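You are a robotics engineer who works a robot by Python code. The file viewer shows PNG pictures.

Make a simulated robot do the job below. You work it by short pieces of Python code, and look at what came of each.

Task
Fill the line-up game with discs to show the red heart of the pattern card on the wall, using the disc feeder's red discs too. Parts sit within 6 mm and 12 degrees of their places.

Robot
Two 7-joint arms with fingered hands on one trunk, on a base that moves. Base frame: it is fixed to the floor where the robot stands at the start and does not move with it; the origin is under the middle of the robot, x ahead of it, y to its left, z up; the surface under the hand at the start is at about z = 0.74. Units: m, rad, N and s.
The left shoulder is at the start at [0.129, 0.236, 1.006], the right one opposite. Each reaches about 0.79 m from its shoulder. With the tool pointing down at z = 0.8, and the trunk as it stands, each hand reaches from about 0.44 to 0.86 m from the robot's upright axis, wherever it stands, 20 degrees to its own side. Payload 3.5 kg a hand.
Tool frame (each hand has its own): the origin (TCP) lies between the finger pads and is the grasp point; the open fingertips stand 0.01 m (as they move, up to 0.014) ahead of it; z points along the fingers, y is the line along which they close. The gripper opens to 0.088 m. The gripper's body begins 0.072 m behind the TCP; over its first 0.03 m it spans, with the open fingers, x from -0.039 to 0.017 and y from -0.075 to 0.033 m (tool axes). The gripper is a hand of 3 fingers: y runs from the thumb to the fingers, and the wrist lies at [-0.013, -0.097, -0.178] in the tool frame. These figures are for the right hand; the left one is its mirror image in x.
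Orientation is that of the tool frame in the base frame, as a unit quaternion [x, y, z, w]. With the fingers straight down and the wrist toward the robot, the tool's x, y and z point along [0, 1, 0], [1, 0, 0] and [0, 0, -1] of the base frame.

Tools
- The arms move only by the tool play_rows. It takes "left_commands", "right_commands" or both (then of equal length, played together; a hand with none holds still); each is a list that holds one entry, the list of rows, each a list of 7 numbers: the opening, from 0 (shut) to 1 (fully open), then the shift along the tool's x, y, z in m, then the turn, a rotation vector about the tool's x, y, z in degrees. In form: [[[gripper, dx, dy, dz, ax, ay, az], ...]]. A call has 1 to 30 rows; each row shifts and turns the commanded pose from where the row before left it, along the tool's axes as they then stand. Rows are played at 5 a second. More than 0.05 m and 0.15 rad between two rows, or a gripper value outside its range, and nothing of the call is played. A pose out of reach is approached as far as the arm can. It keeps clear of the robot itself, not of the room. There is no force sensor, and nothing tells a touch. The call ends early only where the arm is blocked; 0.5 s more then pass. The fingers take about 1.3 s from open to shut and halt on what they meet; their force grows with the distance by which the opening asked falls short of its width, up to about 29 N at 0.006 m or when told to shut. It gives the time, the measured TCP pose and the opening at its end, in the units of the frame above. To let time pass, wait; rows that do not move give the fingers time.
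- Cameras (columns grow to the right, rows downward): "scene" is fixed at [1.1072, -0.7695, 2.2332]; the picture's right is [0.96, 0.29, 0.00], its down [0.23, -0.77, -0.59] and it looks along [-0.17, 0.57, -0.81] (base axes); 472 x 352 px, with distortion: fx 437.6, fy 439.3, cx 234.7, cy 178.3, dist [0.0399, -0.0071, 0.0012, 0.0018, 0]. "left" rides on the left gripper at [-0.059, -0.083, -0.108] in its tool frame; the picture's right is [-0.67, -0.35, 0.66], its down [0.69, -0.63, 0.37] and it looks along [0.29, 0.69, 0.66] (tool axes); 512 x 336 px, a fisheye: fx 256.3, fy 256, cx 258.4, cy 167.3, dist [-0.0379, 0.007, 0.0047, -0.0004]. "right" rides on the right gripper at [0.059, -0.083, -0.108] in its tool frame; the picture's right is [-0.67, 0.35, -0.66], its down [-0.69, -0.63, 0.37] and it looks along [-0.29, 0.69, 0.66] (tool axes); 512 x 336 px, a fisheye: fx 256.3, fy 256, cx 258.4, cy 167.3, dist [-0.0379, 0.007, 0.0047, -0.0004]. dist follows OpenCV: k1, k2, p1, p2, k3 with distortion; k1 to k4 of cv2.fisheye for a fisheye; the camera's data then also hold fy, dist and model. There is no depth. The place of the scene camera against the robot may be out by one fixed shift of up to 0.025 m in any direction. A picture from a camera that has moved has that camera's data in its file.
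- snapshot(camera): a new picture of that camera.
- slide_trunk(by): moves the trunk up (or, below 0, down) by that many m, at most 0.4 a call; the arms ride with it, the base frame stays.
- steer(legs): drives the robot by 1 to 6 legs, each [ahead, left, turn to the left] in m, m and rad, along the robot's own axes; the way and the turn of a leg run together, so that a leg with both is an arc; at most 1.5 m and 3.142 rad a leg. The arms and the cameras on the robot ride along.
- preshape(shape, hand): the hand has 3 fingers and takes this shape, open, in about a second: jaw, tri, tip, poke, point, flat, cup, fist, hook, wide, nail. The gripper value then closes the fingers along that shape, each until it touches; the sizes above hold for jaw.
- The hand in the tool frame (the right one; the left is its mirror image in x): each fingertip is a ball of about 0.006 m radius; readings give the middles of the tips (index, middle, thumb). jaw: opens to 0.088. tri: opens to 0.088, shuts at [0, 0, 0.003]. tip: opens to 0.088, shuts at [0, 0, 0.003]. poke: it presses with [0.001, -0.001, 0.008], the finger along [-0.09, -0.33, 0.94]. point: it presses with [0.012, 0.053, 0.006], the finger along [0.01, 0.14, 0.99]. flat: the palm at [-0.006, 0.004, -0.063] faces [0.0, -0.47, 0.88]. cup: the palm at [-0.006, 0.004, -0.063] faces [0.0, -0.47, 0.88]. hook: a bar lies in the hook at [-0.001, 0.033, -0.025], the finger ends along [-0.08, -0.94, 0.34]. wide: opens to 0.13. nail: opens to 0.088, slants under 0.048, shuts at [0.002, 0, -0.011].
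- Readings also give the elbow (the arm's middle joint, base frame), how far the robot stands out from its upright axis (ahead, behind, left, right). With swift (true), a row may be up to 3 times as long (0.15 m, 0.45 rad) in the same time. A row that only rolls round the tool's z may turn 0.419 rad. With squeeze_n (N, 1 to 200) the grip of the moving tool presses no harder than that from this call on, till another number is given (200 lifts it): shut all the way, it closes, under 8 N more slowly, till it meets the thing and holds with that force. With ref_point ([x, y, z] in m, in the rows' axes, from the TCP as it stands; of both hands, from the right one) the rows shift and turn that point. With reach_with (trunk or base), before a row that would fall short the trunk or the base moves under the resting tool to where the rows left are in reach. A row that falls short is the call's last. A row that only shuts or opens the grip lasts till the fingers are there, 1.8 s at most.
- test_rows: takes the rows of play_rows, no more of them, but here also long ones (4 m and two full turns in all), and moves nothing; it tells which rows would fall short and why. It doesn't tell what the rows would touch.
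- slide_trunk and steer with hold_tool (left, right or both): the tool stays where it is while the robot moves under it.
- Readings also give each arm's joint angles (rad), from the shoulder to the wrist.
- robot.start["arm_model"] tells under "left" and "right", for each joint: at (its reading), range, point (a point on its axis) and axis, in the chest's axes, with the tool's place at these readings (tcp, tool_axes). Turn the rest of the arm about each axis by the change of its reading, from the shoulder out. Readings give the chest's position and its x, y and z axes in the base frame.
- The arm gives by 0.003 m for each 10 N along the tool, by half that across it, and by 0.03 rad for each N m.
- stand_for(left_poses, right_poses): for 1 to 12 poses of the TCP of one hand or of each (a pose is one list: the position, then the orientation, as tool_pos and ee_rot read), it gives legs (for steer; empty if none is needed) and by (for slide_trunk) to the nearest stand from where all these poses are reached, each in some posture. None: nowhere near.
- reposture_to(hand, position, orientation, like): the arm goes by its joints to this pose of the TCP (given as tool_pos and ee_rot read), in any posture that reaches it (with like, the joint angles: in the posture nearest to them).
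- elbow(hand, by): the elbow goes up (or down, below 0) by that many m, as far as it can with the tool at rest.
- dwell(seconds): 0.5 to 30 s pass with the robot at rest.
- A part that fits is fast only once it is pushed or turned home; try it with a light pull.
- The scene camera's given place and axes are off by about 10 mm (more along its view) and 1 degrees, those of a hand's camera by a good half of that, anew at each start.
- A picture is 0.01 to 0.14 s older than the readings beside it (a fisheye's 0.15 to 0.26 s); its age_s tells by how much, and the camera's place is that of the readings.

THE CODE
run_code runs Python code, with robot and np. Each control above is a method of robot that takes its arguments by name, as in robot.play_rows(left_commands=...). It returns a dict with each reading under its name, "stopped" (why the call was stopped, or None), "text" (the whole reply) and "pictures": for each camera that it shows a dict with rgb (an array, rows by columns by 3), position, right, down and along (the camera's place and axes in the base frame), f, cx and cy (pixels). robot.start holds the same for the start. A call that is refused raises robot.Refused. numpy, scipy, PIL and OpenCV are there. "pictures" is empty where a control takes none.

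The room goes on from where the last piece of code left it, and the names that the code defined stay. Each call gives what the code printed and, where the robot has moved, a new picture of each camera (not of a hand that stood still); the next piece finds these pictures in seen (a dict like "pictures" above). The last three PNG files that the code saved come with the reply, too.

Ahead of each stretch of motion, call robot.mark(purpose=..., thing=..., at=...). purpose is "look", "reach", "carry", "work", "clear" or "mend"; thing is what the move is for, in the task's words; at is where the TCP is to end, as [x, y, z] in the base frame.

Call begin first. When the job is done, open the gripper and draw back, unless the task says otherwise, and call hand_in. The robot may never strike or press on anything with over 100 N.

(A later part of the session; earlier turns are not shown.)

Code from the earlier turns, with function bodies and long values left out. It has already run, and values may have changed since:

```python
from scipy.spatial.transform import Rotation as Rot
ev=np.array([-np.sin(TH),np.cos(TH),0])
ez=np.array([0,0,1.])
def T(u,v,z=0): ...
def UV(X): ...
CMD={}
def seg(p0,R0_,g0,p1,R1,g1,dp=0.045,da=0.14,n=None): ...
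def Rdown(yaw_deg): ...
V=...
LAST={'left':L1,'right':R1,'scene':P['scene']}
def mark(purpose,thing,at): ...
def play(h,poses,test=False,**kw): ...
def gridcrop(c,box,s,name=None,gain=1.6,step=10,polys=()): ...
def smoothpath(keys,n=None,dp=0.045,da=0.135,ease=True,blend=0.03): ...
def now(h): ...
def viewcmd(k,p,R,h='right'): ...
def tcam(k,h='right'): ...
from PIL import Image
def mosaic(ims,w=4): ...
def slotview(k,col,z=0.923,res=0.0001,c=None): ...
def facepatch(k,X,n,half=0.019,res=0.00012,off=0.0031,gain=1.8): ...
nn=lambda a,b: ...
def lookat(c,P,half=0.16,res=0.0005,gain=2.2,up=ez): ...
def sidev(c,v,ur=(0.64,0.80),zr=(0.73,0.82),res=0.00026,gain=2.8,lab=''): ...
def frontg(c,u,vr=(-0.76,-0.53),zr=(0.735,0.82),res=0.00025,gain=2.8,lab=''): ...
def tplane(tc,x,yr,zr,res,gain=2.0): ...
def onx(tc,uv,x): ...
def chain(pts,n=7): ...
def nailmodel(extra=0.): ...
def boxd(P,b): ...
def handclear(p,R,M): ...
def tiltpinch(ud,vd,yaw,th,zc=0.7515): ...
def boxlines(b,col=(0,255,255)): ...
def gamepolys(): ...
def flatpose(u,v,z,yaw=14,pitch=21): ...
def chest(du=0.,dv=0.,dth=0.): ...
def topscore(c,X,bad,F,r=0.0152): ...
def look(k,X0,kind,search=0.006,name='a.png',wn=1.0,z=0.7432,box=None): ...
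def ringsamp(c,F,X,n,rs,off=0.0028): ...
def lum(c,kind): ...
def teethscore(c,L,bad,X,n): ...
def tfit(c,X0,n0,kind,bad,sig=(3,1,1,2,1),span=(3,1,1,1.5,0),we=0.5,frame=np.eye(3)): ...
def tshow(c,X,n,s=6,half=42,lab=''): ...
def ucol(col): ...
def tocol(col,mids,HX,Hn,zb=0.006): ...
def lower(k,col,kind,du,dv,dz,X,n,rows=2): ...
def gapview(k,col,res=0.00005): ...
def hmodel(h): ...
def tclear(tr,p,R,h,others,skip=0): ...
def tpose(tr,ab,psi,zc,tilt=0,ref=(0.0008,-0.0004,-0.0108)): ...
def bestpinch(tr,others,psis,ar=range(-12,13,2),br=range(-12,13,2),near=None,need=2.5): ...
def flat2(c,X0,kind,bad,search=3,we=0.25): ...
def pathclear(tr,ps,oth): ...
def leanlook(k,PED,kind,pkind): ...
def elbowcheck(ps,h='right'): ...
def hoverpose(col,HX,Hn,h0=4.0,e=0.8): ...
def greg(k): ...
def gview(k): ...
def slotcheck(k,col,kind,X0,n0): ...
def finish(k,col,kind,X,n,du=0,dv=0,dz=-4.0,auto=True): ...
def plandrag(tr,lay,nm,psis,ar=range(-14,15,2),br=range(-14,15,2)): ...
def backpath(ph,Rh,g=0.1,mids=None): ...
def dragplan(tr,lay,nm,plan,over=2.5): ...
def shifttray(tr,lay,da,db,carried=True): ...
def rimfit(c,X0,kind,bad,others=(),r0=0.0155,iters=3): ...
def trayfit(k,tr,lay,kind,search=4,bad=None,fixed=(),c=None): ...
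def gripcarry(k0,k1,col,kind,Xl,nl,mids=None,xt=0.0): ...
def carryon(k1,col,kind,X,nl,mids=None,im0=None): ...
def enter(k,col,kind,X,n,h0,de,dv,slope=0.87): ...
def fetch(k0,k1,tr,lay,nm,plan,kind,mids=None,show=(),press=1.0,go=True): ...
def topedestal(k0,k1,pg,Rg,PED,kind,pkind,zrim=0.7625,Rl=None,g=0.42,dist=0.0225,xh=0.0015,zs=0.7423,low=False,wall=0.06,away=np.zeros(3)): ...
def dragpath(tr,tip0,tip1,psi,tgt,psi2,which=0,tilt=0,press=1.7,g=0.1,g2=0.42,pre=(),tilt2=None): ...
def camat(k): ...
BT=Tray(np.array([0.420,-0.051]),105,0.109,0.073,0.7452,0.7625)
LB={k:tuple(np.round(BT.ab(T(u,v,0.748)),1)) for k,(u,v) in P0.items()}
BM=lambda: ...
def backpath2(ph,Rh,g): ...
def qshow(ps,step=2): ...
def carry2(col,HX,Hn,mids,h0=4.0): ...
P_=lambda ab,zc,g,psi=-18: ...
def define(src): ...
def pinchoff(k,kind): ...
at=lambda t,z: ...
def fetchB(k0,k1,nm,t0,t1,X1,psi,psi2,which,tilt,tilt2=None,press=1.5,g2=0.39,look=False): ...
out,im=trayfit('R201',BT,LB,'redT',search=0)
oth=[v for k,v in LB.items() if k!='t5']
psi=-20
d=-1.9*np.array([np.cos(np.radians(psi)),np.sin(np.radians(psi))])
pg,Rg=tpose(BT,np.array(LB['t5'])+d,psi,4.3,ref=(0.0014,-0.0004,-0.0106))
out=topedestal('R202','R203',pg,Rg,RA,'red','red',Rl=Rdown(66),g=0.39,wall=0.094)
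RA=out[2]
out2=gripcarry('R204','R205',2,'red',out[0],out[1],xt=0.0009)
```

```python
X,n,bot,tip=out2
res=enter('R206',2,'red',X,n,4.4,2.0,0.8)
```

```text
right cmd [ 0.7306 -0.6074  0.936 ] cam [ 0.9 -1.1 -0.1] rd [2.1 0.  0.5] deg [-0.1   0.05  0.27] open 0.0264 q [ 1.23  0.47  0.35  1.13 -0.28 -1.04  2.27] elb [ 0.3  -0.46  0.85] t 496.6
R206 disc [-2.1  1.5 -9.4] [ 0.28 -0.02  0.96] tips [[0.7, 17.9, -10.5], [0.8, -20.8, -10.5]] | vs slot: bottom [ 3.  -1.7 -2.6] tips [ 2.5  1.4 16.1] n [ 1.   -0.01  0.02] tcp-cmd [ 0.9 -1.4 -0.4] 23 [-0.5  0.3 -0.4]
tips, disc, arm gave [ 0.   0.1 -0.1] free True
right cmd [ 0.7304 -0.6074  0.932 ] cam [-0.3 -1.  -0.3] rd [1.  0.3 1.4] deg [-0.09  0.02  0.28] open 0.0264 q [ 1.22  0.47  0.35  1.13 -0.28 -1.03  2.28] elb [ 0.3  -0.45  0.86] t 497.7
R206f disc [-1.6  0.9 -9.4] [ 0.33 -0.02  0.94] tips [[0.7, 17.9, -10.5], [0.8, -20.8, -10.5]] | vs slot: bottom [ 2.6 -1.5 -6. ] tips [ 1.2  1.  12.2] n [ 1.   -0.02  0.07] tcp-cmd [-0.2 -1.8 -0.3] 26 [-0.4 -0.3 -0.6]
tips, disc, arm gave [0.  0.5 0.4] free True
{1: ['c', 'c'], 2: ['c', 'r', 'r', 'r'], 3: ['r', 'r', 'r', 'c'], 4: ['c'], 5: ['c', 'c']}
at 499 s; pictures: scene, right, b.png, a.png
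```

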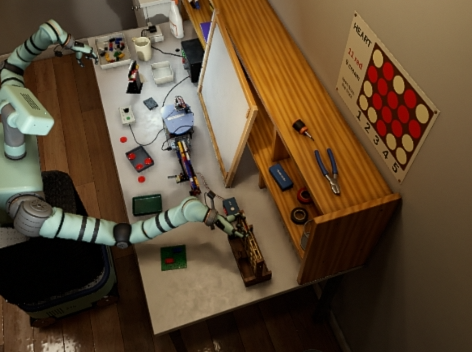

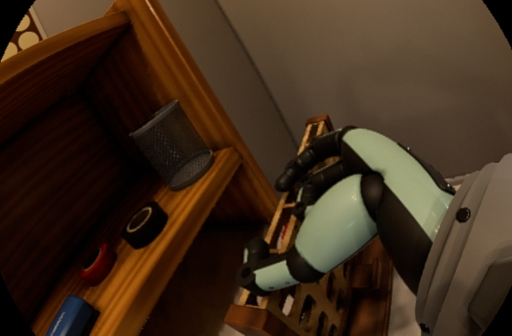

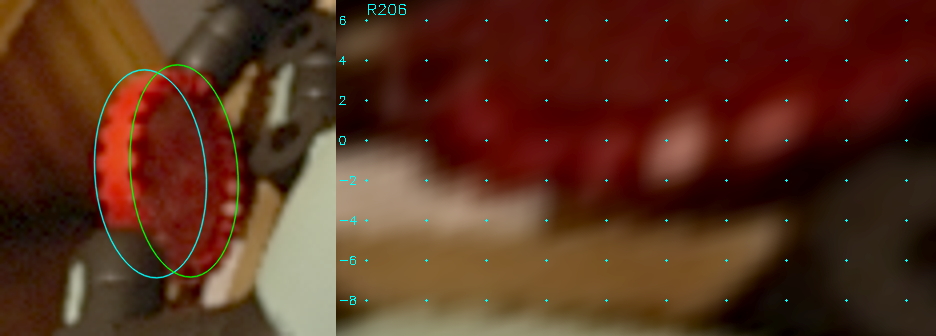

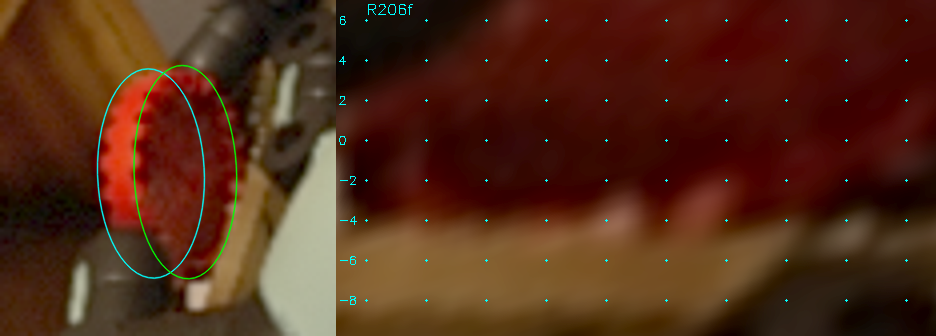

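```python
print(LB)
t0=np.array(LB['t2'])+(4.5,-1.5)
out=fetchB('R207','R208','t2',t0,(14,-3),(4,1),-20,-20,2,8,tilt2=0,press=1.7,g2=0.41)
```

```text
{'t1': (-30.3, -23.8), 't2': (-36.5, 19.9), 't6': (34.7, 22.099999999999998)}
26 walls [6.6, 2.4, 1.2, 3.3, 8.9, 15.0, 14.8, 9.0, 2.3, 2.3, 4.9, 7.3, 9.9, 9.9, 9.9] discs [18.1, 16.1, 14.9, 14.3, 11.6, 9.4, 8.8, 9.4, 12.0, 12.0, 13.5, 12.2, 11.2, 11.2, 11.2]
arm axis to table 0.105 at row 1 [ 0.27 -0.48  0.83] end elbow [ 0.31 -0.39  0.86] miss 0.0000 joint room 0.37
right cmd [ 0.4248 -0.0728  0.759 ] cam [-2.  -3.4 -0.2] rd [-0.9 -1.4  0.7] deg [0.01 0.06 0.2 ] open 0.009 q [ 1.35  0.39 -0.79  1.61  1.69 -1.73  0.3 ] elb [ 0.31 -0.4   0.87] t 504.6
right cmd [ 0.4304 -0.042   0.7499] cam [-1.7 -1.7 -0.5] rd [-1.6 -1.3  0.9] deg [-0.05  0.33  0.33] open 0.0354 q [ 1.28  0.32 -0.74  1.57  1.59 -1.6   0.17] elb [ 0.3  -0.38  0.84] t 507.8
{'t1': (-29.1, -24.7), 't2': (2.2, 4.5), 't6': (35.3, 21.9)}
at 508 s; pictures: scene, right, a.png
```

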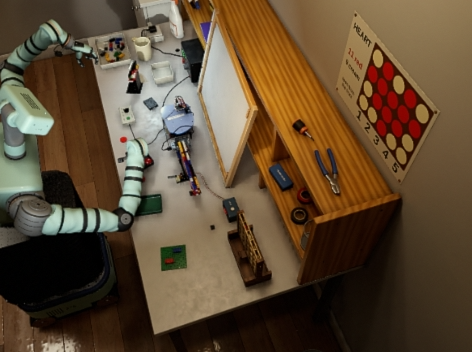

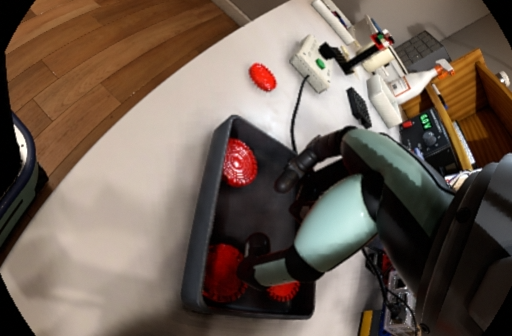

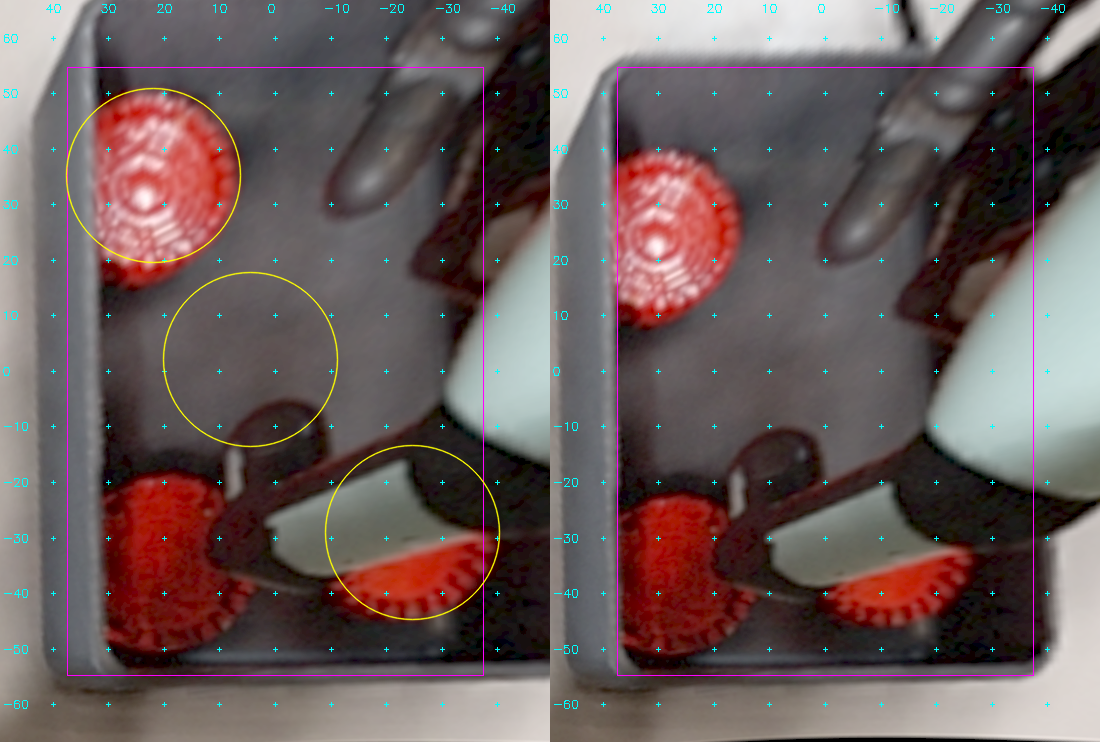

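```python
LB['t2']=(-33.8,19.5);BT.zf=0.7445
t0=np.array(LB['t2'])+(3,-1)
pb=dragpath(BT,t0,(12,-2),-20,(4,1),-20,2,7,press=2.2,g2=0.41,tilt2=0)
oth=[v for k,v in LB.items() if k!='t2'];print(pathclear(BT,pb,[]),[min(tclear(BT,p,R,6+47*g,oth)[1:]+[99]) for p,R,g in pb])
mark('work','draw a red disc to the middle of the tray',pb[-7][0]);play('right',pb);V['R209']=LAST['right'];LB['t2']=(4,1)
out,im=trayfit('R209',BT,LB,'redT',search=0);Image.fromarray(im).save('a.png')
```

```text
[10.2, 8.0, 6.2, 2.5, 1.2, 3.4, 8.9, 14.2, 15.3, 9.5, 3.3, 3.3, 6.2, 7.9, 9.6, 9.6, 9.6] [11.3, 14.2, 18.8, 16.1, 14.9, 13.7, 11.1, 9.1, 8.4, 8.9, 11.1, 11.1, 12.7, 11.9, 11.2, 11.2, 11.2]
right cmd [ 0.4304 -0.042   0.7492] cam [-0.7 -0.7 -1.7] rd [-0.1  0.1  0.3] deg [-0.19  0.28  0.08] open 0.0365 q [ 1.28  0.32 -0.74  1.56  1.58 -1.6   0.17] elb [ 0.3  -0.38  0.84] t 511.4
{'t1': (-31.3, -25.7), 't2': (6.9, 0.2), 't6': (34.0, 22.1)}
at 511 s; pictures: scene, a.png
```

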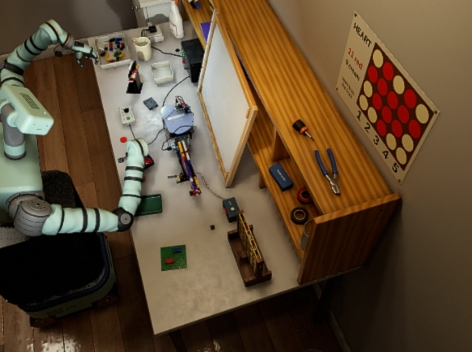

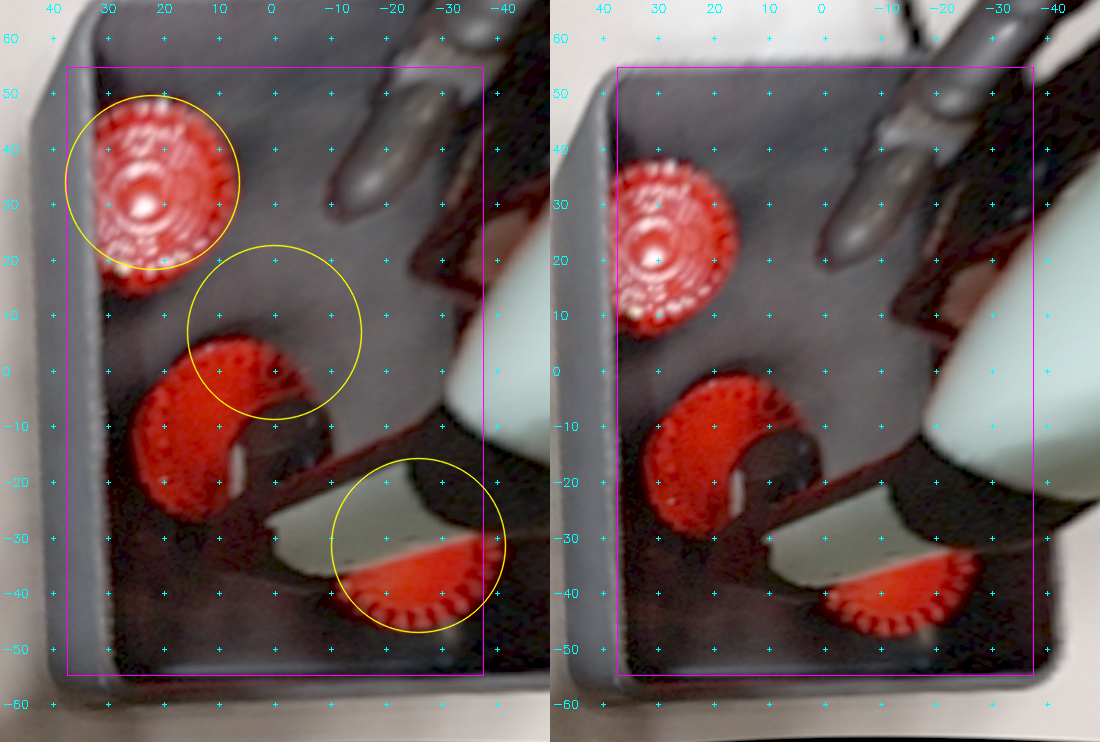

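```python
W_={k:BT.P(*v) for k,v in dict(out,t2=(-9.3,8)).items()};BT.yaw=106.5;LB.update({k:tuple(BT.ab(v)) for k,v in W_.items()})
out,im=trayfit('R209',BT,LB,'redT',search=0);Image.fromarray(im).save('a.png');LB.update(out)
oth=[v for k,v in LB.items() if k!='t2']
for psi in(-36,-33,-30,-27,-24,-20):
    d=1.6*np.array([np.cos(np.radians(psi)),np.sin(np.radians(psi))]);print(psi,[tclear(BT,*tpose(BT,np.array(LB['t2'])+d,psi,5.8),h,oth+[LB['t2']]) for h in(23.8,)])
```

```text
{'t1': (-32.0, -24.9), 't2': (-8.9, 7.7), 't6': (34.6, 21.1)}
-36 [[-2.0, 16.1, 13.9, 0.2]]
-33 [[-0.2, 16.5, 12.3, 0.2]]
-30 [[1.5, 16.9, 10.7, 0.2]]
-27 [[2.8, 17.3, 9.1, 0.2]]
-24 [[1.8, 17.7, 7.5, 0.2]]
-20 [[0.7, 18.3, 5.4, 0.2]]
at 511 s; pictures: a.png
```

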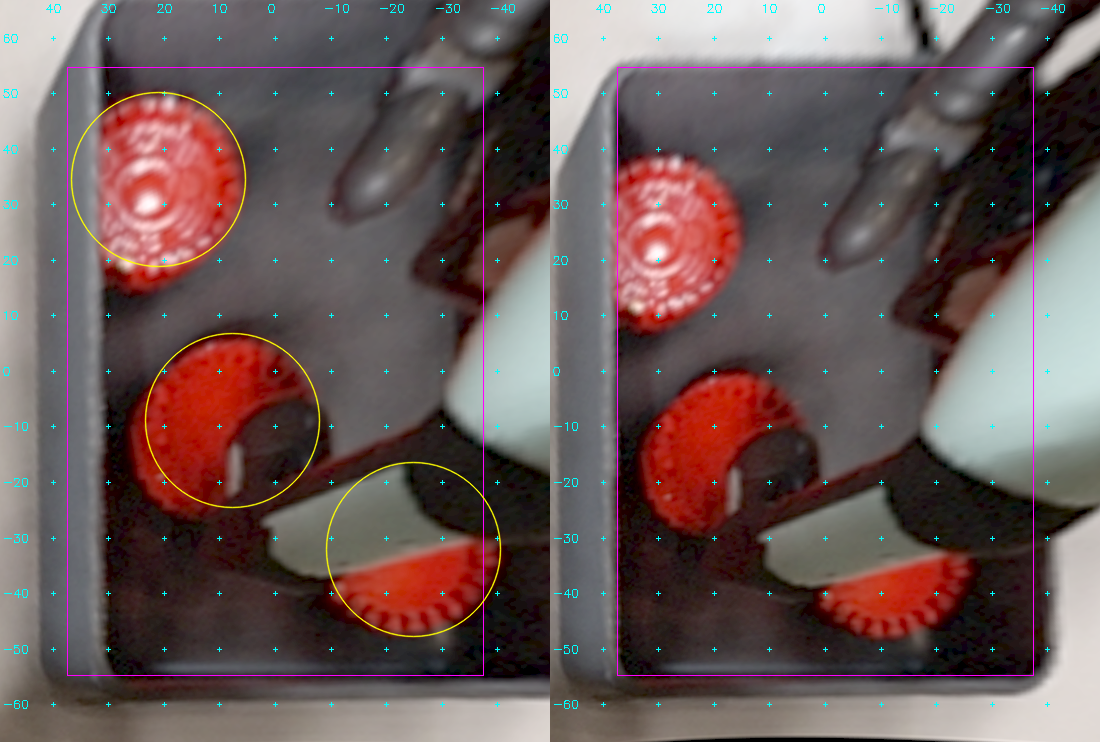

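```python
psi=-27;d=0.8*np.array([np.cos(np.radians(psi)),np.sin(np.radians(psi))])
pg,Rg=tpose(BT,np.array(LB['t2'])+d+(-0.3,0.2),psi,4.7,ref=(0.0014,-0.0004,-0.0106))
out=topedestal('R210','R211',pg,Rg,RA,'red','red',Rl=Rdown(62),g=0.40,wall=0.073)
```

```text
right cmd [ 0.4282 -0.0561  0.7386] cam [ 0.1 -1.4  0.1] rd [ 0.5 -0.3  0.8] deg [-0.01  0.14 -0.04] open 0.0272 q [ 1.23  0.36 -0.74  1.64  1.5  -1.57  0.26] elb [ 0.29 -0.4   0.83] t 513.9
[[0.0021, 0.0191, -0.01], [-0.0076, -0.0036, -0.0452], [0.0007, -0.0207, -0.0117]] disc at [ 1.6 -0.5 -8.8]
right cmd [ 0.4383 -0.1598  0.7364] cam [-0.2 -2.   0.3] rd [-1.5 -0.4  0.8] deg [-0.08  0.08  0.04] open 0.0398 q [ 1.06  0.61 -0.65  1.91  1.42 -1.58  0.52] elb [ 0.26 -0.49  0.82] t 517.0
[[0.0001, 0.026, -0.0098], [-0.0074, -0.0032, -0.0406], [-0.0007, -0.0268, -0.0108]]
az 186.5 L 21.4
stand [24.4 -3.  -6.8] lean [  1.6  -0.4 -11.1] [ 0.28 -0.03  0.96] teeth [  1.    0.1 -10.8] [ 0.27 -0.06  0.96] 0.38
at 517 s; pictures: scene, right, a.png
```

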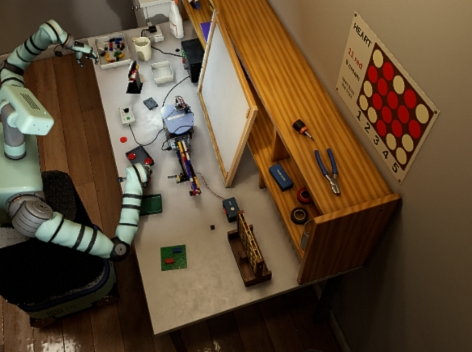

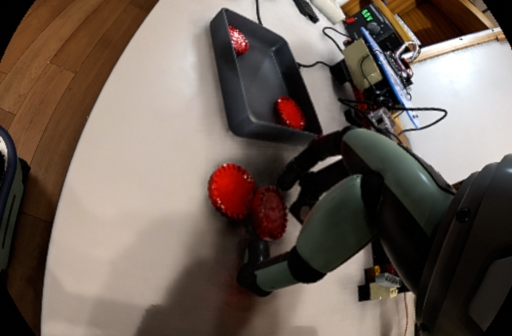

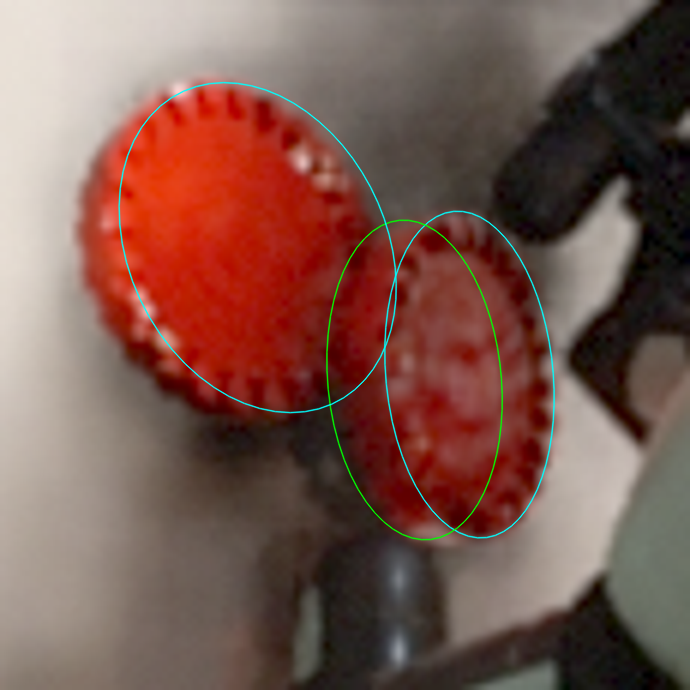

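```python
RA=out[2];LB.pop('t2')
out2=gripcarry('R212','R213',4,'red',out[0],out[1],xt=0.0012)
```

```text
right cmd [ 0.4383 -0.1598  0.7364] cam [-0.1 -2.   0.4] rd [-1.4 -0.3  1. ] deg [-0.08  0.06  0.05] open 0.027 q [ 1.06  0.61 -0.65  1.91  1.42 -1.58  0.52] elb [ 0.27 -0.49  0.82] t 518.5
gripped [ -1.3   0.8 -10. ] [ 0.27 -0.03  0.96] [[0.0006, 0.0182, -0.0112], [-0.0068, -0.0024, -0.0452], [0.0014, -0.021, -0.0117]] off -2.3
arm axis to table 0.108 at row 0 [ 0.27 -0.49  0.83] end elbow [ 0.3  -0.48  0.88] miss 0.0000 joint room 0.27
right cmd [ 0.7239 -0.6808  0.9437] cam [ 0.1 -1.9 -0.6] rd [ 0.1 -1.1  0.5] deg [-0.22 -0.01  0.1 ] open 0.0258 q [ 1.27  0.53  0.53  1.   -0.29 -0.87  2.06] elb [ 0.31 -0.48  0.88] t 524.0
R213 disc [-2.9  0.1 -9.2] [ 0.23 -0.05  0.97] tips [[2.1, 17.5, -10.2], [1.0, -22.3, -10.8]] | vs slot: bottom [-4.  -0.5  2.9] tips [-3.6  2.2 23.3] n [ 1.   -0.   -0.03] tcp-cmd [ 0.9 -0.8 -1.7] 25 [ 0.9  1.8 -1.4]
lands at -1.4
at 524 s; pictures: scene, right, a.png
```

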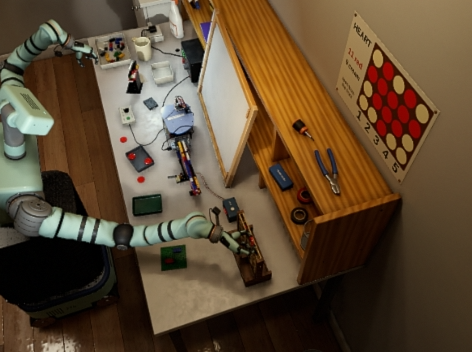

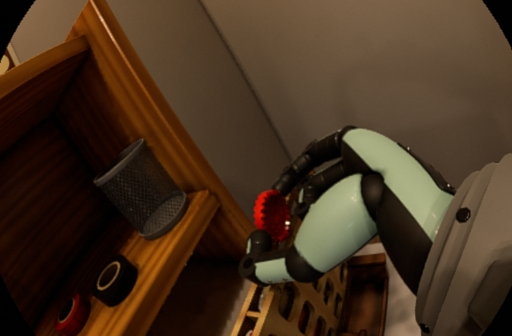

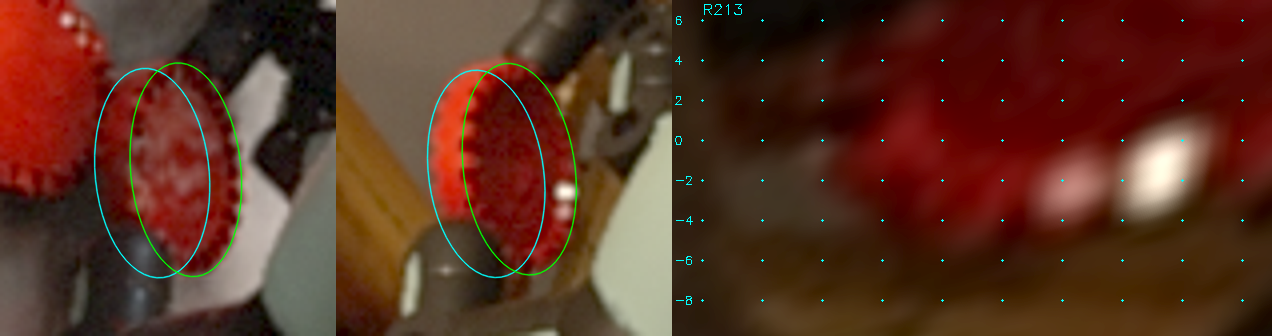

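```python
X,n,bot,tip=out2
res=enter('R214',4,'red',X,n,3.4,2.5,0.3)
```

```text
right cmd [ 0.73   -0.6805  0.9377] cam [ 2.5 -0.3  0.5] rd [ 1.8 -0.2  2.1] deg [-0.25  0.03  0.11] open 0.0259 q [ 1.29  0.54  0.52  0.94 -0.33 -0.83  2.09] elb [ 0.31 -0.47  0.88] t 524.9
R214 disc [-2.6  0.7 -9.1] [ 0.24 -0.05  0.97] tips [[2.1, 17.5, -10.2], [1.0, -22.3, -10.8]] | vs slot: bottom [ 2.4 -0.5 -0.6] tips [ 2.6  2.8 19.4] n [ 1.   -0.01 -0.02] tcp-cmd [ 0.9 -0.5  0.5] 24 [-1.1  1.  -0.6]
tips, disc, arm gave [0.  0.3 1.4] free True
right cmd [ 0.7298 -0.6805  0.9337] cam [ 0.5 -1.2  1.5] rd [ 0.6 -1.1  2.9] deg [-0.31 -0.01  0.04] open 0.0265 q [ 1.29  0.54  0.52  0.94 -0.33 -0.82  2.09] elb [ 0.31 -0.48  0.88] t 526.0
R214f disc [-0.8  1.2 -9.3] [ 0.31 -0.06  0.95] tips [[2.1, 17.5, -10.2], [1.7, -20.8, -11.2]] | vs slot: bottom [ 3.5 -1.4 -1.8] tips [ 2.2  1.8 16.8] n [1.   0.01 0.05] tcp-cmd [ 0.8 -0.8  1.5] 23 [ 0.4  1.5 -0.5]
tips, disc, arm gave [0.3 1.8 0.9] free False
at 526 s; pictures: scene, right, b.png, a.png
```

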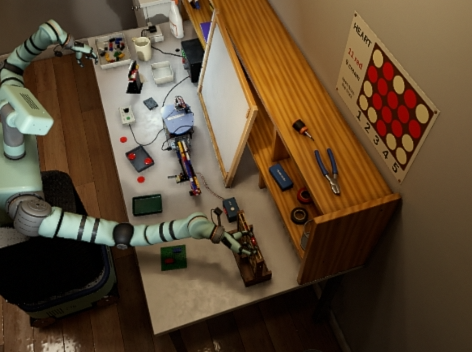

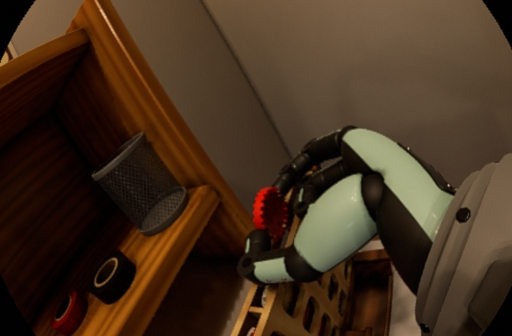

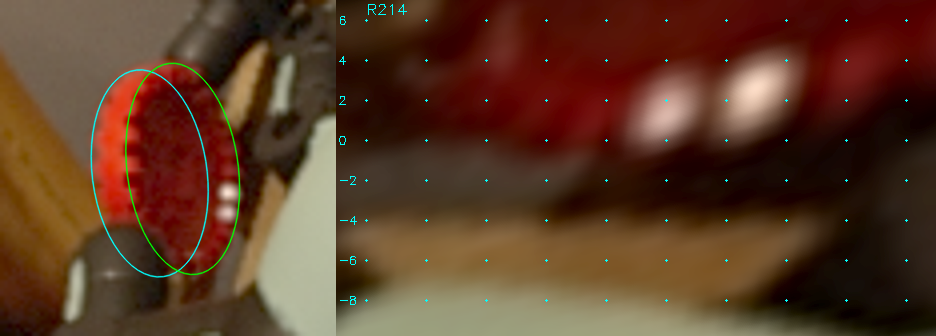

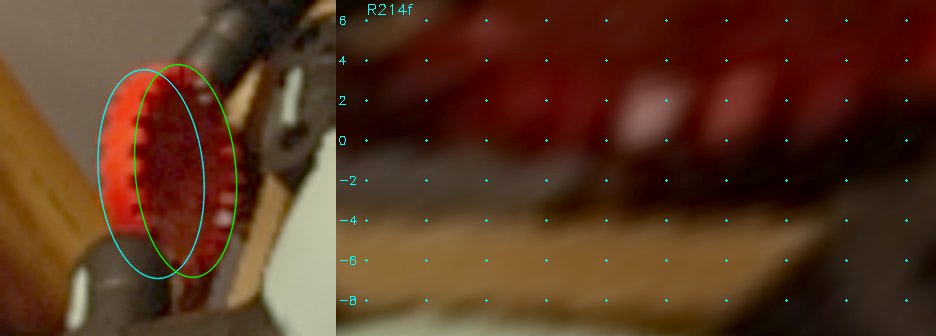

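```python
X,n,_=res;p,R=CMD['right']
mark('mend','red disc into column 4',p+T(-0.002,0,-0.001))
ps=[(p+T(0,0,4.2)/1000,R,0),(p+T(-2.0,0,4.2)/1000,R,0),(p+T(-2.0,0,1.5)/1000,R,0),(p+T(-2.0,0,-1.0)/1000,R,0),(p+T(-2.0,0,-1.0)/1000,R,0)]
play('right',ps);V['R215']=LAST['right'];X,n,bot,tip,im=slotcheck('R215',4,'red',X,n);Image.fromarray(im).save('a.png')
```

```text
right cmd [ 0.7278 -0.6805  0.9327] cam [ 1.8 -0.4  2.1] rd [ 0.1 -0.4  3.3] deg [-0.31 -0.11  0.1 ] open 0.0257 q [ 1.27  0.55  0.49  0.96 -0.3  -0.84  2.12] elb [ 0.3  -0.48  0.88] t 527.2
R215 disc [-2.2  1.6 -9.6] [ 0.38 -0.01  0.92] tips [[2.1, 17.5, -10.2], [1.7, -20.8, -11.2]] | vs slot: bottom [ 1.7 -1.7 -3.3] tips [-0.2  1.8 16.5] n [ 0.99 -0.04  0.13] tcp-cmd [ 0.5 -0.7  2.2] 26 [-0.4  0.8 -0.3]
at 527 s; pictures: scene, a.png
```

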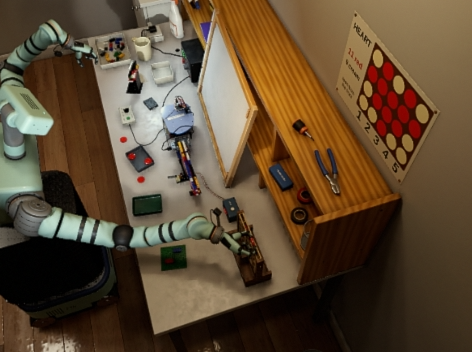

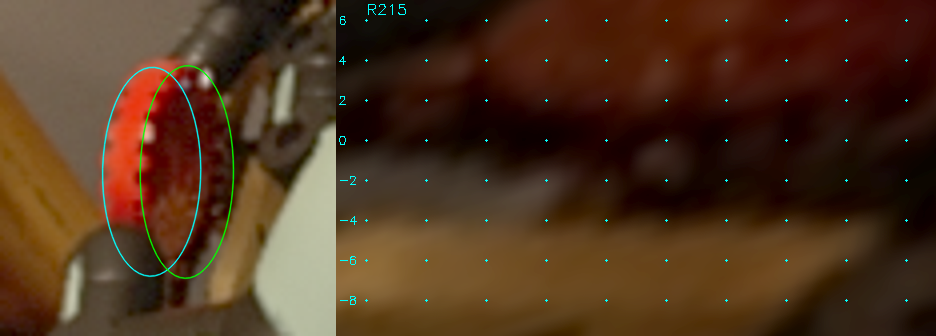

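```python
ims=[gridcrop(tcam(k),(240,175,320,275),5,None,2.8,step=0) for k in('R214','R214f','R215')]
Image.fromarray(np.hstack(ims)).save('a.png')
g_=lambda k,col:np.clip(255*(gapview(k,col)/255.)**(1/1.7),0,255).astype(np.uint8)
Image.fromarray(mosaic([g_('R214f',4),g_('R215',4),g_('R206',2),g_('R206f',2)],2)).save('b.png')
```

```text
at 527 s; pictures: a.png, b.png
```

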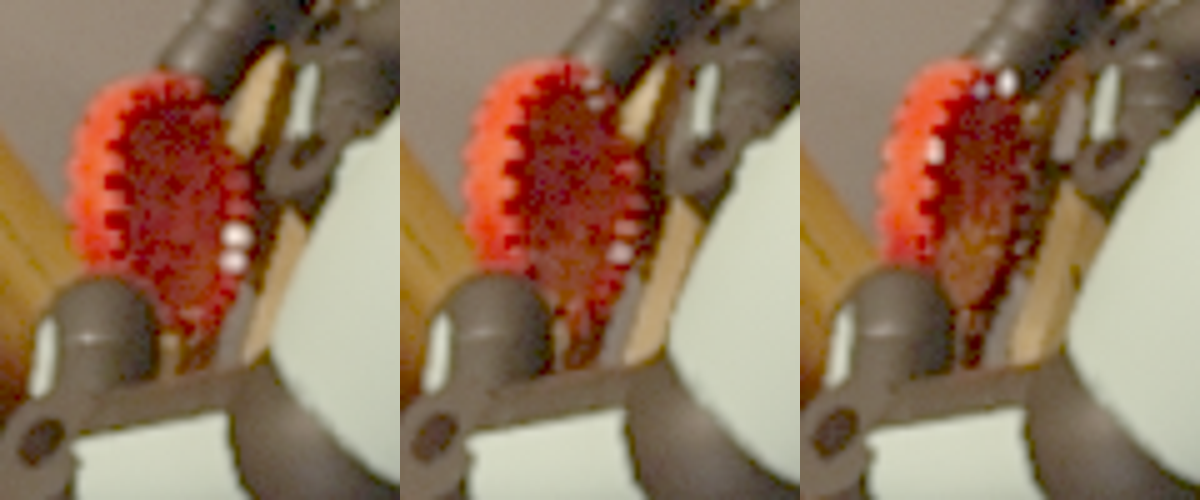

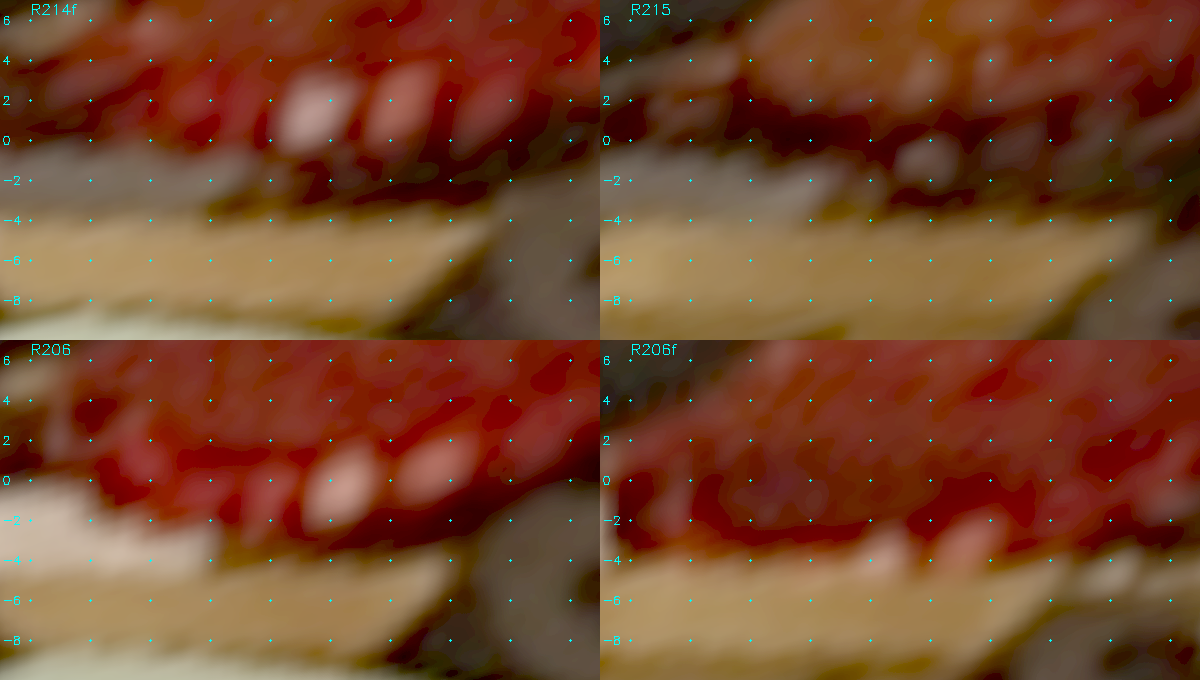

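```python
p,R=CMD['right'];C=p+R.apply(X)
R1=Rot.from_rotvec(np.radians(7)*ev)*R;print(UV(R.apply(n)),UV(R1.apply(n)))
C1=C+T(0.2,0.5,6.0)/1000;p1=C1-R1.apply(X)
mark('mend','red disc into column 4',p1)
play('right',[(p+0.005*ez,R,0),(p1,R1,0),(p1,R1,0)]);V['R216']=LAST['right'];X,n,bot,tip,im=slotcheck('R216',4,'red',X,n);Image.fromarray(np.hstack([im[:,:336],g_('R216',4)[:336]])).save('a.png')
```

```text
[ 0.99078436 -0.03731432  0.13020752] [ 0.99926751 -0.03731432  0.00849073]
right cmd [ 0.7279 -0.68    0.9375] cam [ 0.3 -1.2  0.4] rd [1.7 0.2 1.4] deg [-0.17  0.12  0.03] open 0.0256 q [ 1.32  0.56  0.5   0.93 -0.23 -0.98  2.02] elb [ 0.31 -0.48  0.89] t 528.0
R216 disc [-2.3  1.2 -9.3] [ 0.34 -0.03  0.94] tips [[2.1, 17.5, -10.2], [0.2, -21.5, -11.5]] | vs slot: bottom [ 0.8 -0.6  0.1] tips [ 1.3  2.8 19.5] n [ 1.   -0.02 -0.03] tcp-cmd [ 1.7 -0.6 -0.2] 21 [ 0.8  1.  -0.8]
at 528 s; pictures: scene, right, a.png
```

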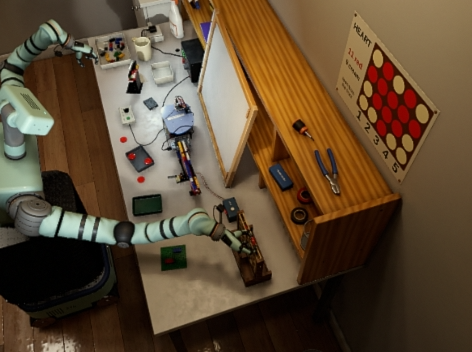

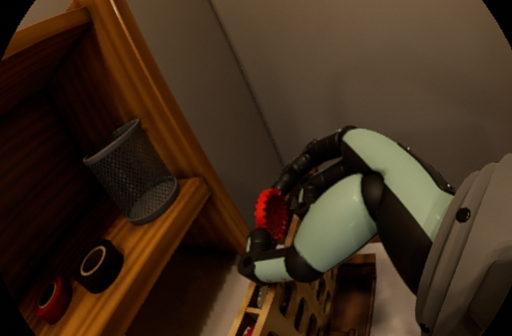

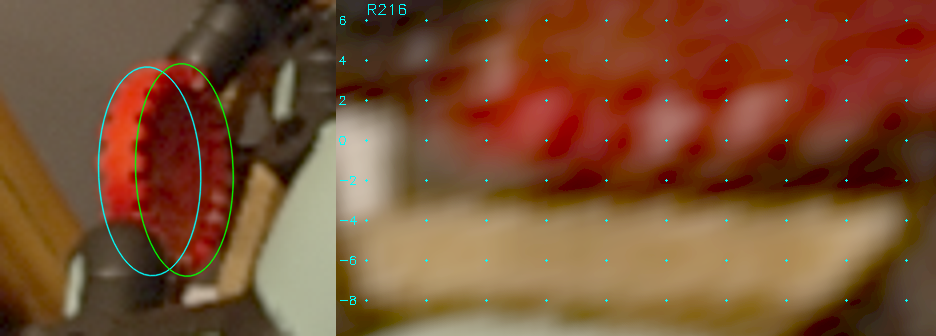

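```python
res=finish('R217',4,'red',X,n,0.4,0,-5.5)
```

```text
right cmd [ 0.7283 -0.68    0.932 ] cam [ 0.9 -2.1 -0.2] rd [ 1.9 -0.7  0.4] deg [-0.18  0.1   0.1 ] open 0.0256 q [ 1.32  0.56  0.5   0.92 -0.24 -0.96  2.02] elb [ 0.31 -0.48  0.89] t 529.0
R217 disc [-1.5  2.1 -9.4] [0.38 0.01 0.92] tips [[2.1, 17.5, -10.2], [0.2, -21.5, -11.5]] | vs slot: bottom [ 1.3 -1.8 -4.9] tips [ 1.   2.6 13.8] n [ 1.   -0.06  0.01] tcp-cmd [ 1.  -0.8 -0.4] 19 [-0.3  1.8 -0.3]
tips, disc, arm gave [ 0.   0.8 -0.8] free True
{1: ['c', 'c'], 2: ['c', 'r', 'r', 'r'], 3: ['r', 'r', 'r', 'c'], 4: ['c', 'r'], 5: ['c', 'c']}
at 530 s; pictures: scene, right, a.png
```

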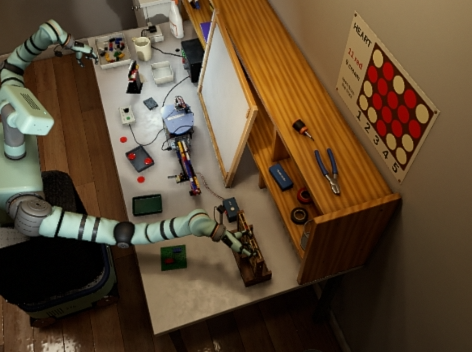

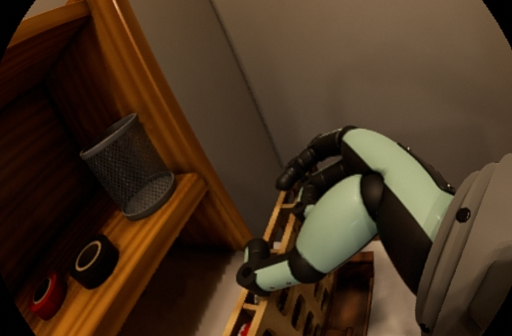

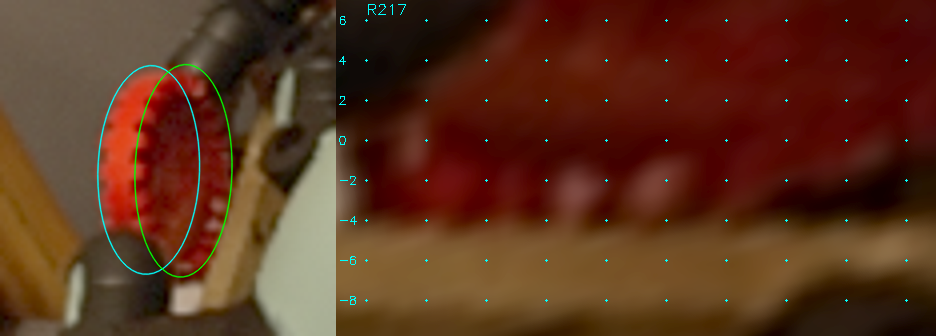

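```python
LB['t1']=(-32,-22.5)
out=fetchB('R218','R219','t6',(33,20),(-2,1),(3,3),-5,-20,0,4,press=1.8,g2=0.41)
```

```text
28 walls [5.3, 2.3, 1.1, 3.3, 8.0, 14.9, 15.1, 6.6, 6.6, 8.8, 9.4, 10.1, 10.5, 10.5, 10.5] discs [34.7, 32.1, 31.3, 29.1, 24.1, 17.4, 10.7, 4.0, 4.0, 7.2, 9.4, 12.3, 16.2, 16.2, 16.2]
arm axis to table 0.100 at row 27 [ 0.29 -0.33  0.83] end elbow [ 0.29 -0.33  0.83] miss 0.0000 joint room 0.37
right cmd [ 0.4086 -0.0308  0.76  ] cam [ 0.3 -2.7  0.7] rd [-0.8 -1.   0.2] deg [-0.13  0.1   0.35] open 0.0096 q [ 1.33  0.21 -0.68  1.48  1.76 -1.84  0.02] elb [ 0.3  -0.35  0.85] t 536.9
right cmd [ 0.4287 -0.0436  0.7492] cam [-1.3 -3.7 -0.5] rd [-1.1 -4.2  1.8] deg [-0.22  0.25  0.28] open 0.0356 q [ 1.24  0.28 -0.67  1.56  1.58 -1.68  0.14] elb [ 0.3  -0.37  0.83] t 540.1
{'t1': (-29.1, -25.4), 't6': (7.2, -1.9)}
at 540 s; pictures: scene, right, a.png
```

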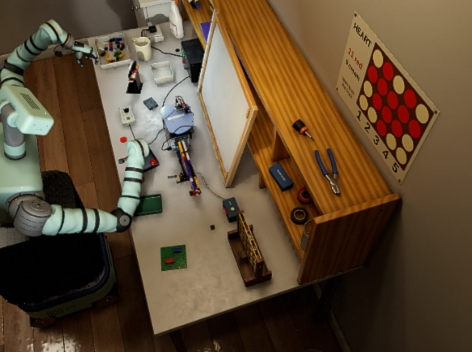

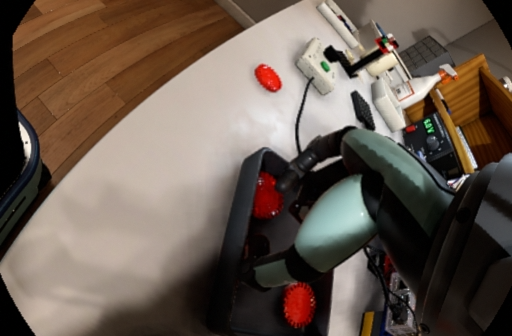

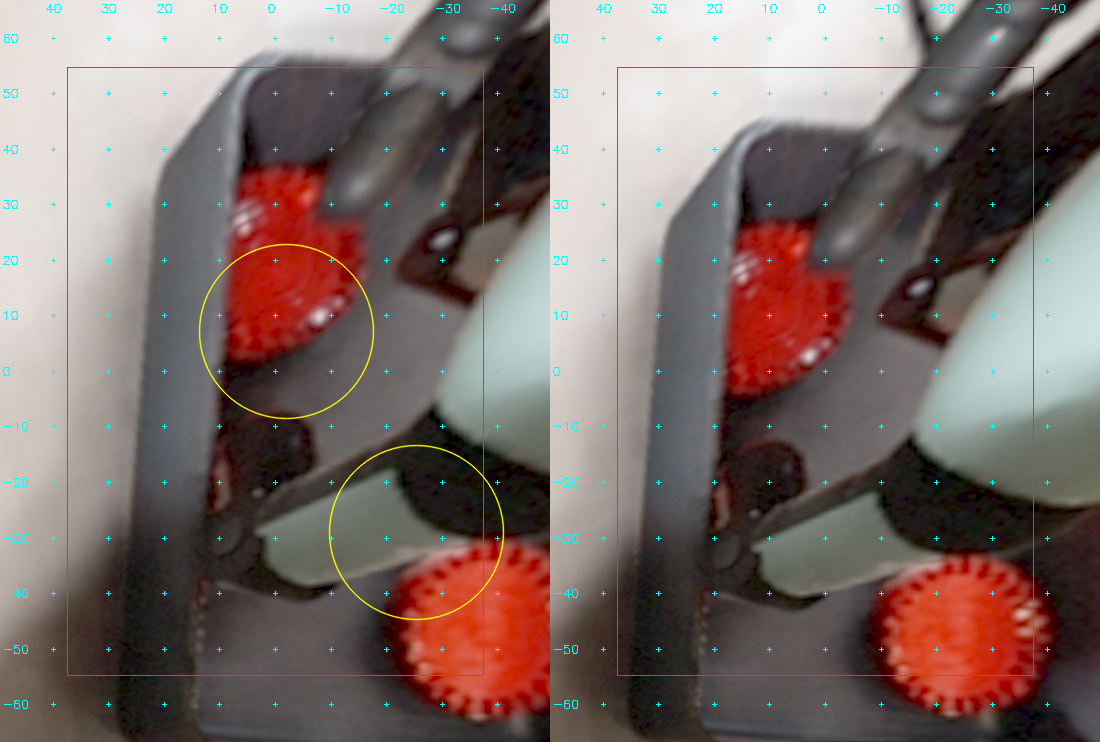

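```python
p,R=CMD['right'];c=viewcmd('R219',p+T(0,-0.0022,0.0003),R)
shifttray(BT,LB,-13.5,-18.3);BT.yaw=102.0;LB.update(t6=(35,21),t1=(-32,-22))
out,im=trayfit('R219',BT,LB,'redT',search=0,c=c);Image.fromarray(im).save('a.png');print(BT.c)
def tipsat(g):
    h=6+47*g;return np.array([0.0018,(h-0.2)/1000,-0.0104]),np.array([0.0012,-(h+0.3)/1000,-0.0116])
def twotip(tr,anchor,psi,g,za,zb,which):
    """anchor tip (the one that is not `which`) at tray place `anchor`, height za; the other tip at height zb (mm)"""
    ix,th=tipsat(g);A_,B_=(th,ix) if which==0 else (ix,th)
    f=lambda t:(Rdown(0)*Rot.from_euler('x',np.radians(t))).apply(B_-A_)[2]*1000-(zb-za)
    from scipy.optimize import brentq
    t=brentq(f,-45,45);return tpose(tr,anchor,psi,za,t,A_)+(g,)
for psi in(15,25,35):
    d=np.array([np.cos(np.radians(psi)),np.sin(np.radians(psi))]);an=np.array([33.5,20])-d*52
    for g in(0.43,0.25,0.1):
        p_,R_,_=twotip(BT,an,psi,g,4.0,10.5,0);print(psi,g,np.round(an,1),tclear(BT,p_,R_,6+47*g,[LB['t1']]),np.round(BT.ab(p_+R_.apply(tipsat(g)[0])),1),round(np.degrees(np.arccos(-R_.apply([0,0,1])[2])),1))
```

```text
{'t1': (-32.9, -25.3), 't6': (31.7, 20.1)}
[ 0.45296292 -0.05367609]
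15 0.43 [-16.7   6.5] [5.4, 1.8] [33.5 20.6] 8.4
15 0.25 [-16.7   6.5] [8.0, 1.2] [16.9 16.2] 12.4
15 0.1 [-16.7   6.5] [2.0, 0.7] [ 2.9 12.4] 20.8
25 0.43 [-13.6  -2. ] [5.4, -4.7] [33.4 20.6] 8.4
25 0.25 [-13.6  -2. ] [12.2, -5.7] [17.9 13.4] 12.4
25 0.1 [-13.6  -2. ] [6.1, -7.5] [4.7 7.2] 20.8
35 0.43 [-9.1 -9.8] [4.0, -5.4] [33.3 20.6] 8.4
35 0.25 [-9.1 -9.8] [7.2, -6.2] [19.2 10.8] 12.4
35 0.1 [-9.1 -9.8] [3.7, -7.5] [7.4 2.4] 20.8
at 540 s; pictures: a.png
```

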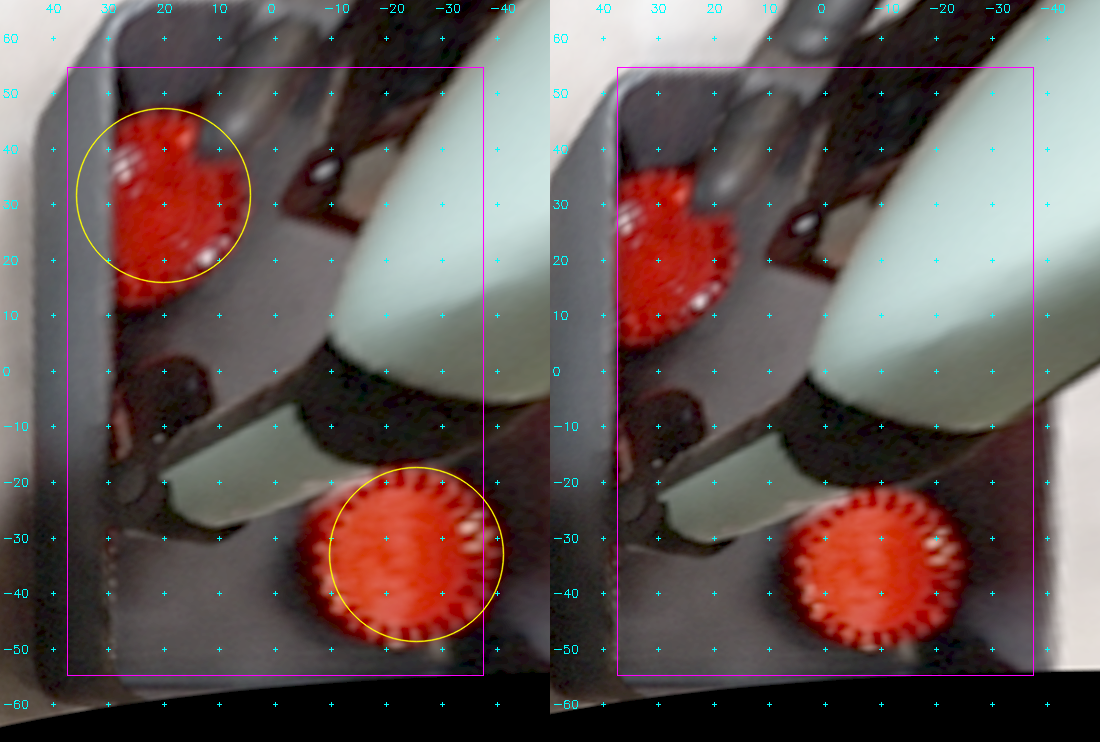

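```python
shifttray(BT,LB,-2.5,0);LB.update(t6=(34.2,20.3),t1=(-31,-21.5))
psi=8;d=np.array([np.cos(np.radians(psi)),np.sin(np.radians(psi))]);an=np.array([33.0,19.5])-d*52
p,R=CMD['right'];back=T(-0.025,0.005,0)
top=twotip(BT,an,psi,0.43,11,17.5,0)
ps=smoothpath([now('right'),(p+T(0.004,0.002,0.004),R,0.41),top],dp=0.012,da=0.12,blend=0.004,ease=False)+[twotip(BT,an,psi,0.43,6.0,12.5,0),twotip(BT,an,psi,0.43,4.3,10.8,0)]
n0=len(ps);loc=list(ps)
for t,g in zip((0.15,0.45,0.78,1.0),(0.37,0.29,0.21,0.14)):
    q=twotip(BT,an,psi,g,4.3,10.8,0);ps.append((q[0]+back*t,q[1],g));loc.append(q)
ps.append(ps[-1]);loc.append(q)
up=twotip(BT,an,psi,0.14,10.5,17,0);ph,Rh=tpose(BT,(6,15),-10,16.2)
tail=[up]+seg(up[0],up[1],0.14,ph,Rh,0.41,dp=0.012,da=0.125)+[(ph,Rh,0.41)]*2
loc+=tail;ps+=[(a+back,b,c_) for a,b,c_ in tail]
print(len(ps),pathclear(BT,loc,[]),[tclear(BT,p_,R_,6+47*g,[LB['t1']])[1] for p_,R_,g in loc]);elbowcheck(ps);print(play('right',ps,test=True))
```

```text
19 [2.4, 3.6, 5.1, 7.0, 9.1, 6.2, 5.5, 8.2, 6.8, 4.9, 2.4, 2.4, 5.1, 7.2, 8.9, 10.2, 7.0, 7.0, 7.0] [31.0, 26.3, 21.4, 16.5, 11.6, 9.6, 9.2, 9.1, 9.0, 8.9, 8.8, 8.8, 10.3, 13.2, 16.3, 19.5, 22.7, 22.7, 22.7]
arm axis to table 0.079 at row 11 [ 0.28 -0.38  0.8 ] end elbow [ 0.3  -0.38  0.83] miss 0.0000 joint room 0.63
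every row is in reach
right fingertips at the last pose, as now bent (base frame): [[0.349, 0.218, 0.761], [0.372, 0.202, 0.79], [0.379, 0.18, 0.762]]
at 540 s; pictures: scene
```

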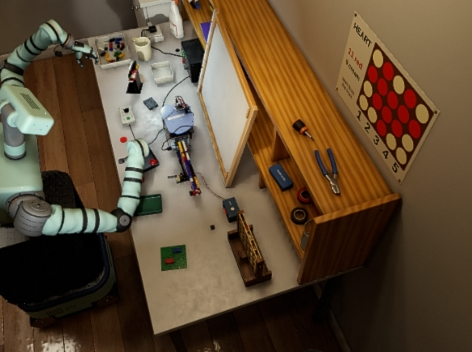

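```python
mark('mend','draw the corner red disc in while sliding the black tray back',ps[-1][0]);play('right',ps);V['R220']=LAST['right']
BT.c=BT.c+UV(back)[:2];LB['t6']=(7,15.5)
out,im=trayfit('R220',BT,LB,'redT',search=0);Image.fromarray(im).save('a.png')
```

```text
right cmd [ 0.4133 -0.0479  0.7499] cam [-0.6 -4.1  0.8] rd [ 0.1 -1.4  2. ] deg [-0.2   0.27  0.05] open 0.0353 q [ 1.24  0.3  -0.68  1.6   1.66 -1.71  0.1 ] elb [ 0.29 -0.38  0.83] t 544.0
{'t1': (-34.2, -20.9), 't6': (6.1, 16.3)}
at 544 s; pictures: scene, right, a.png
```

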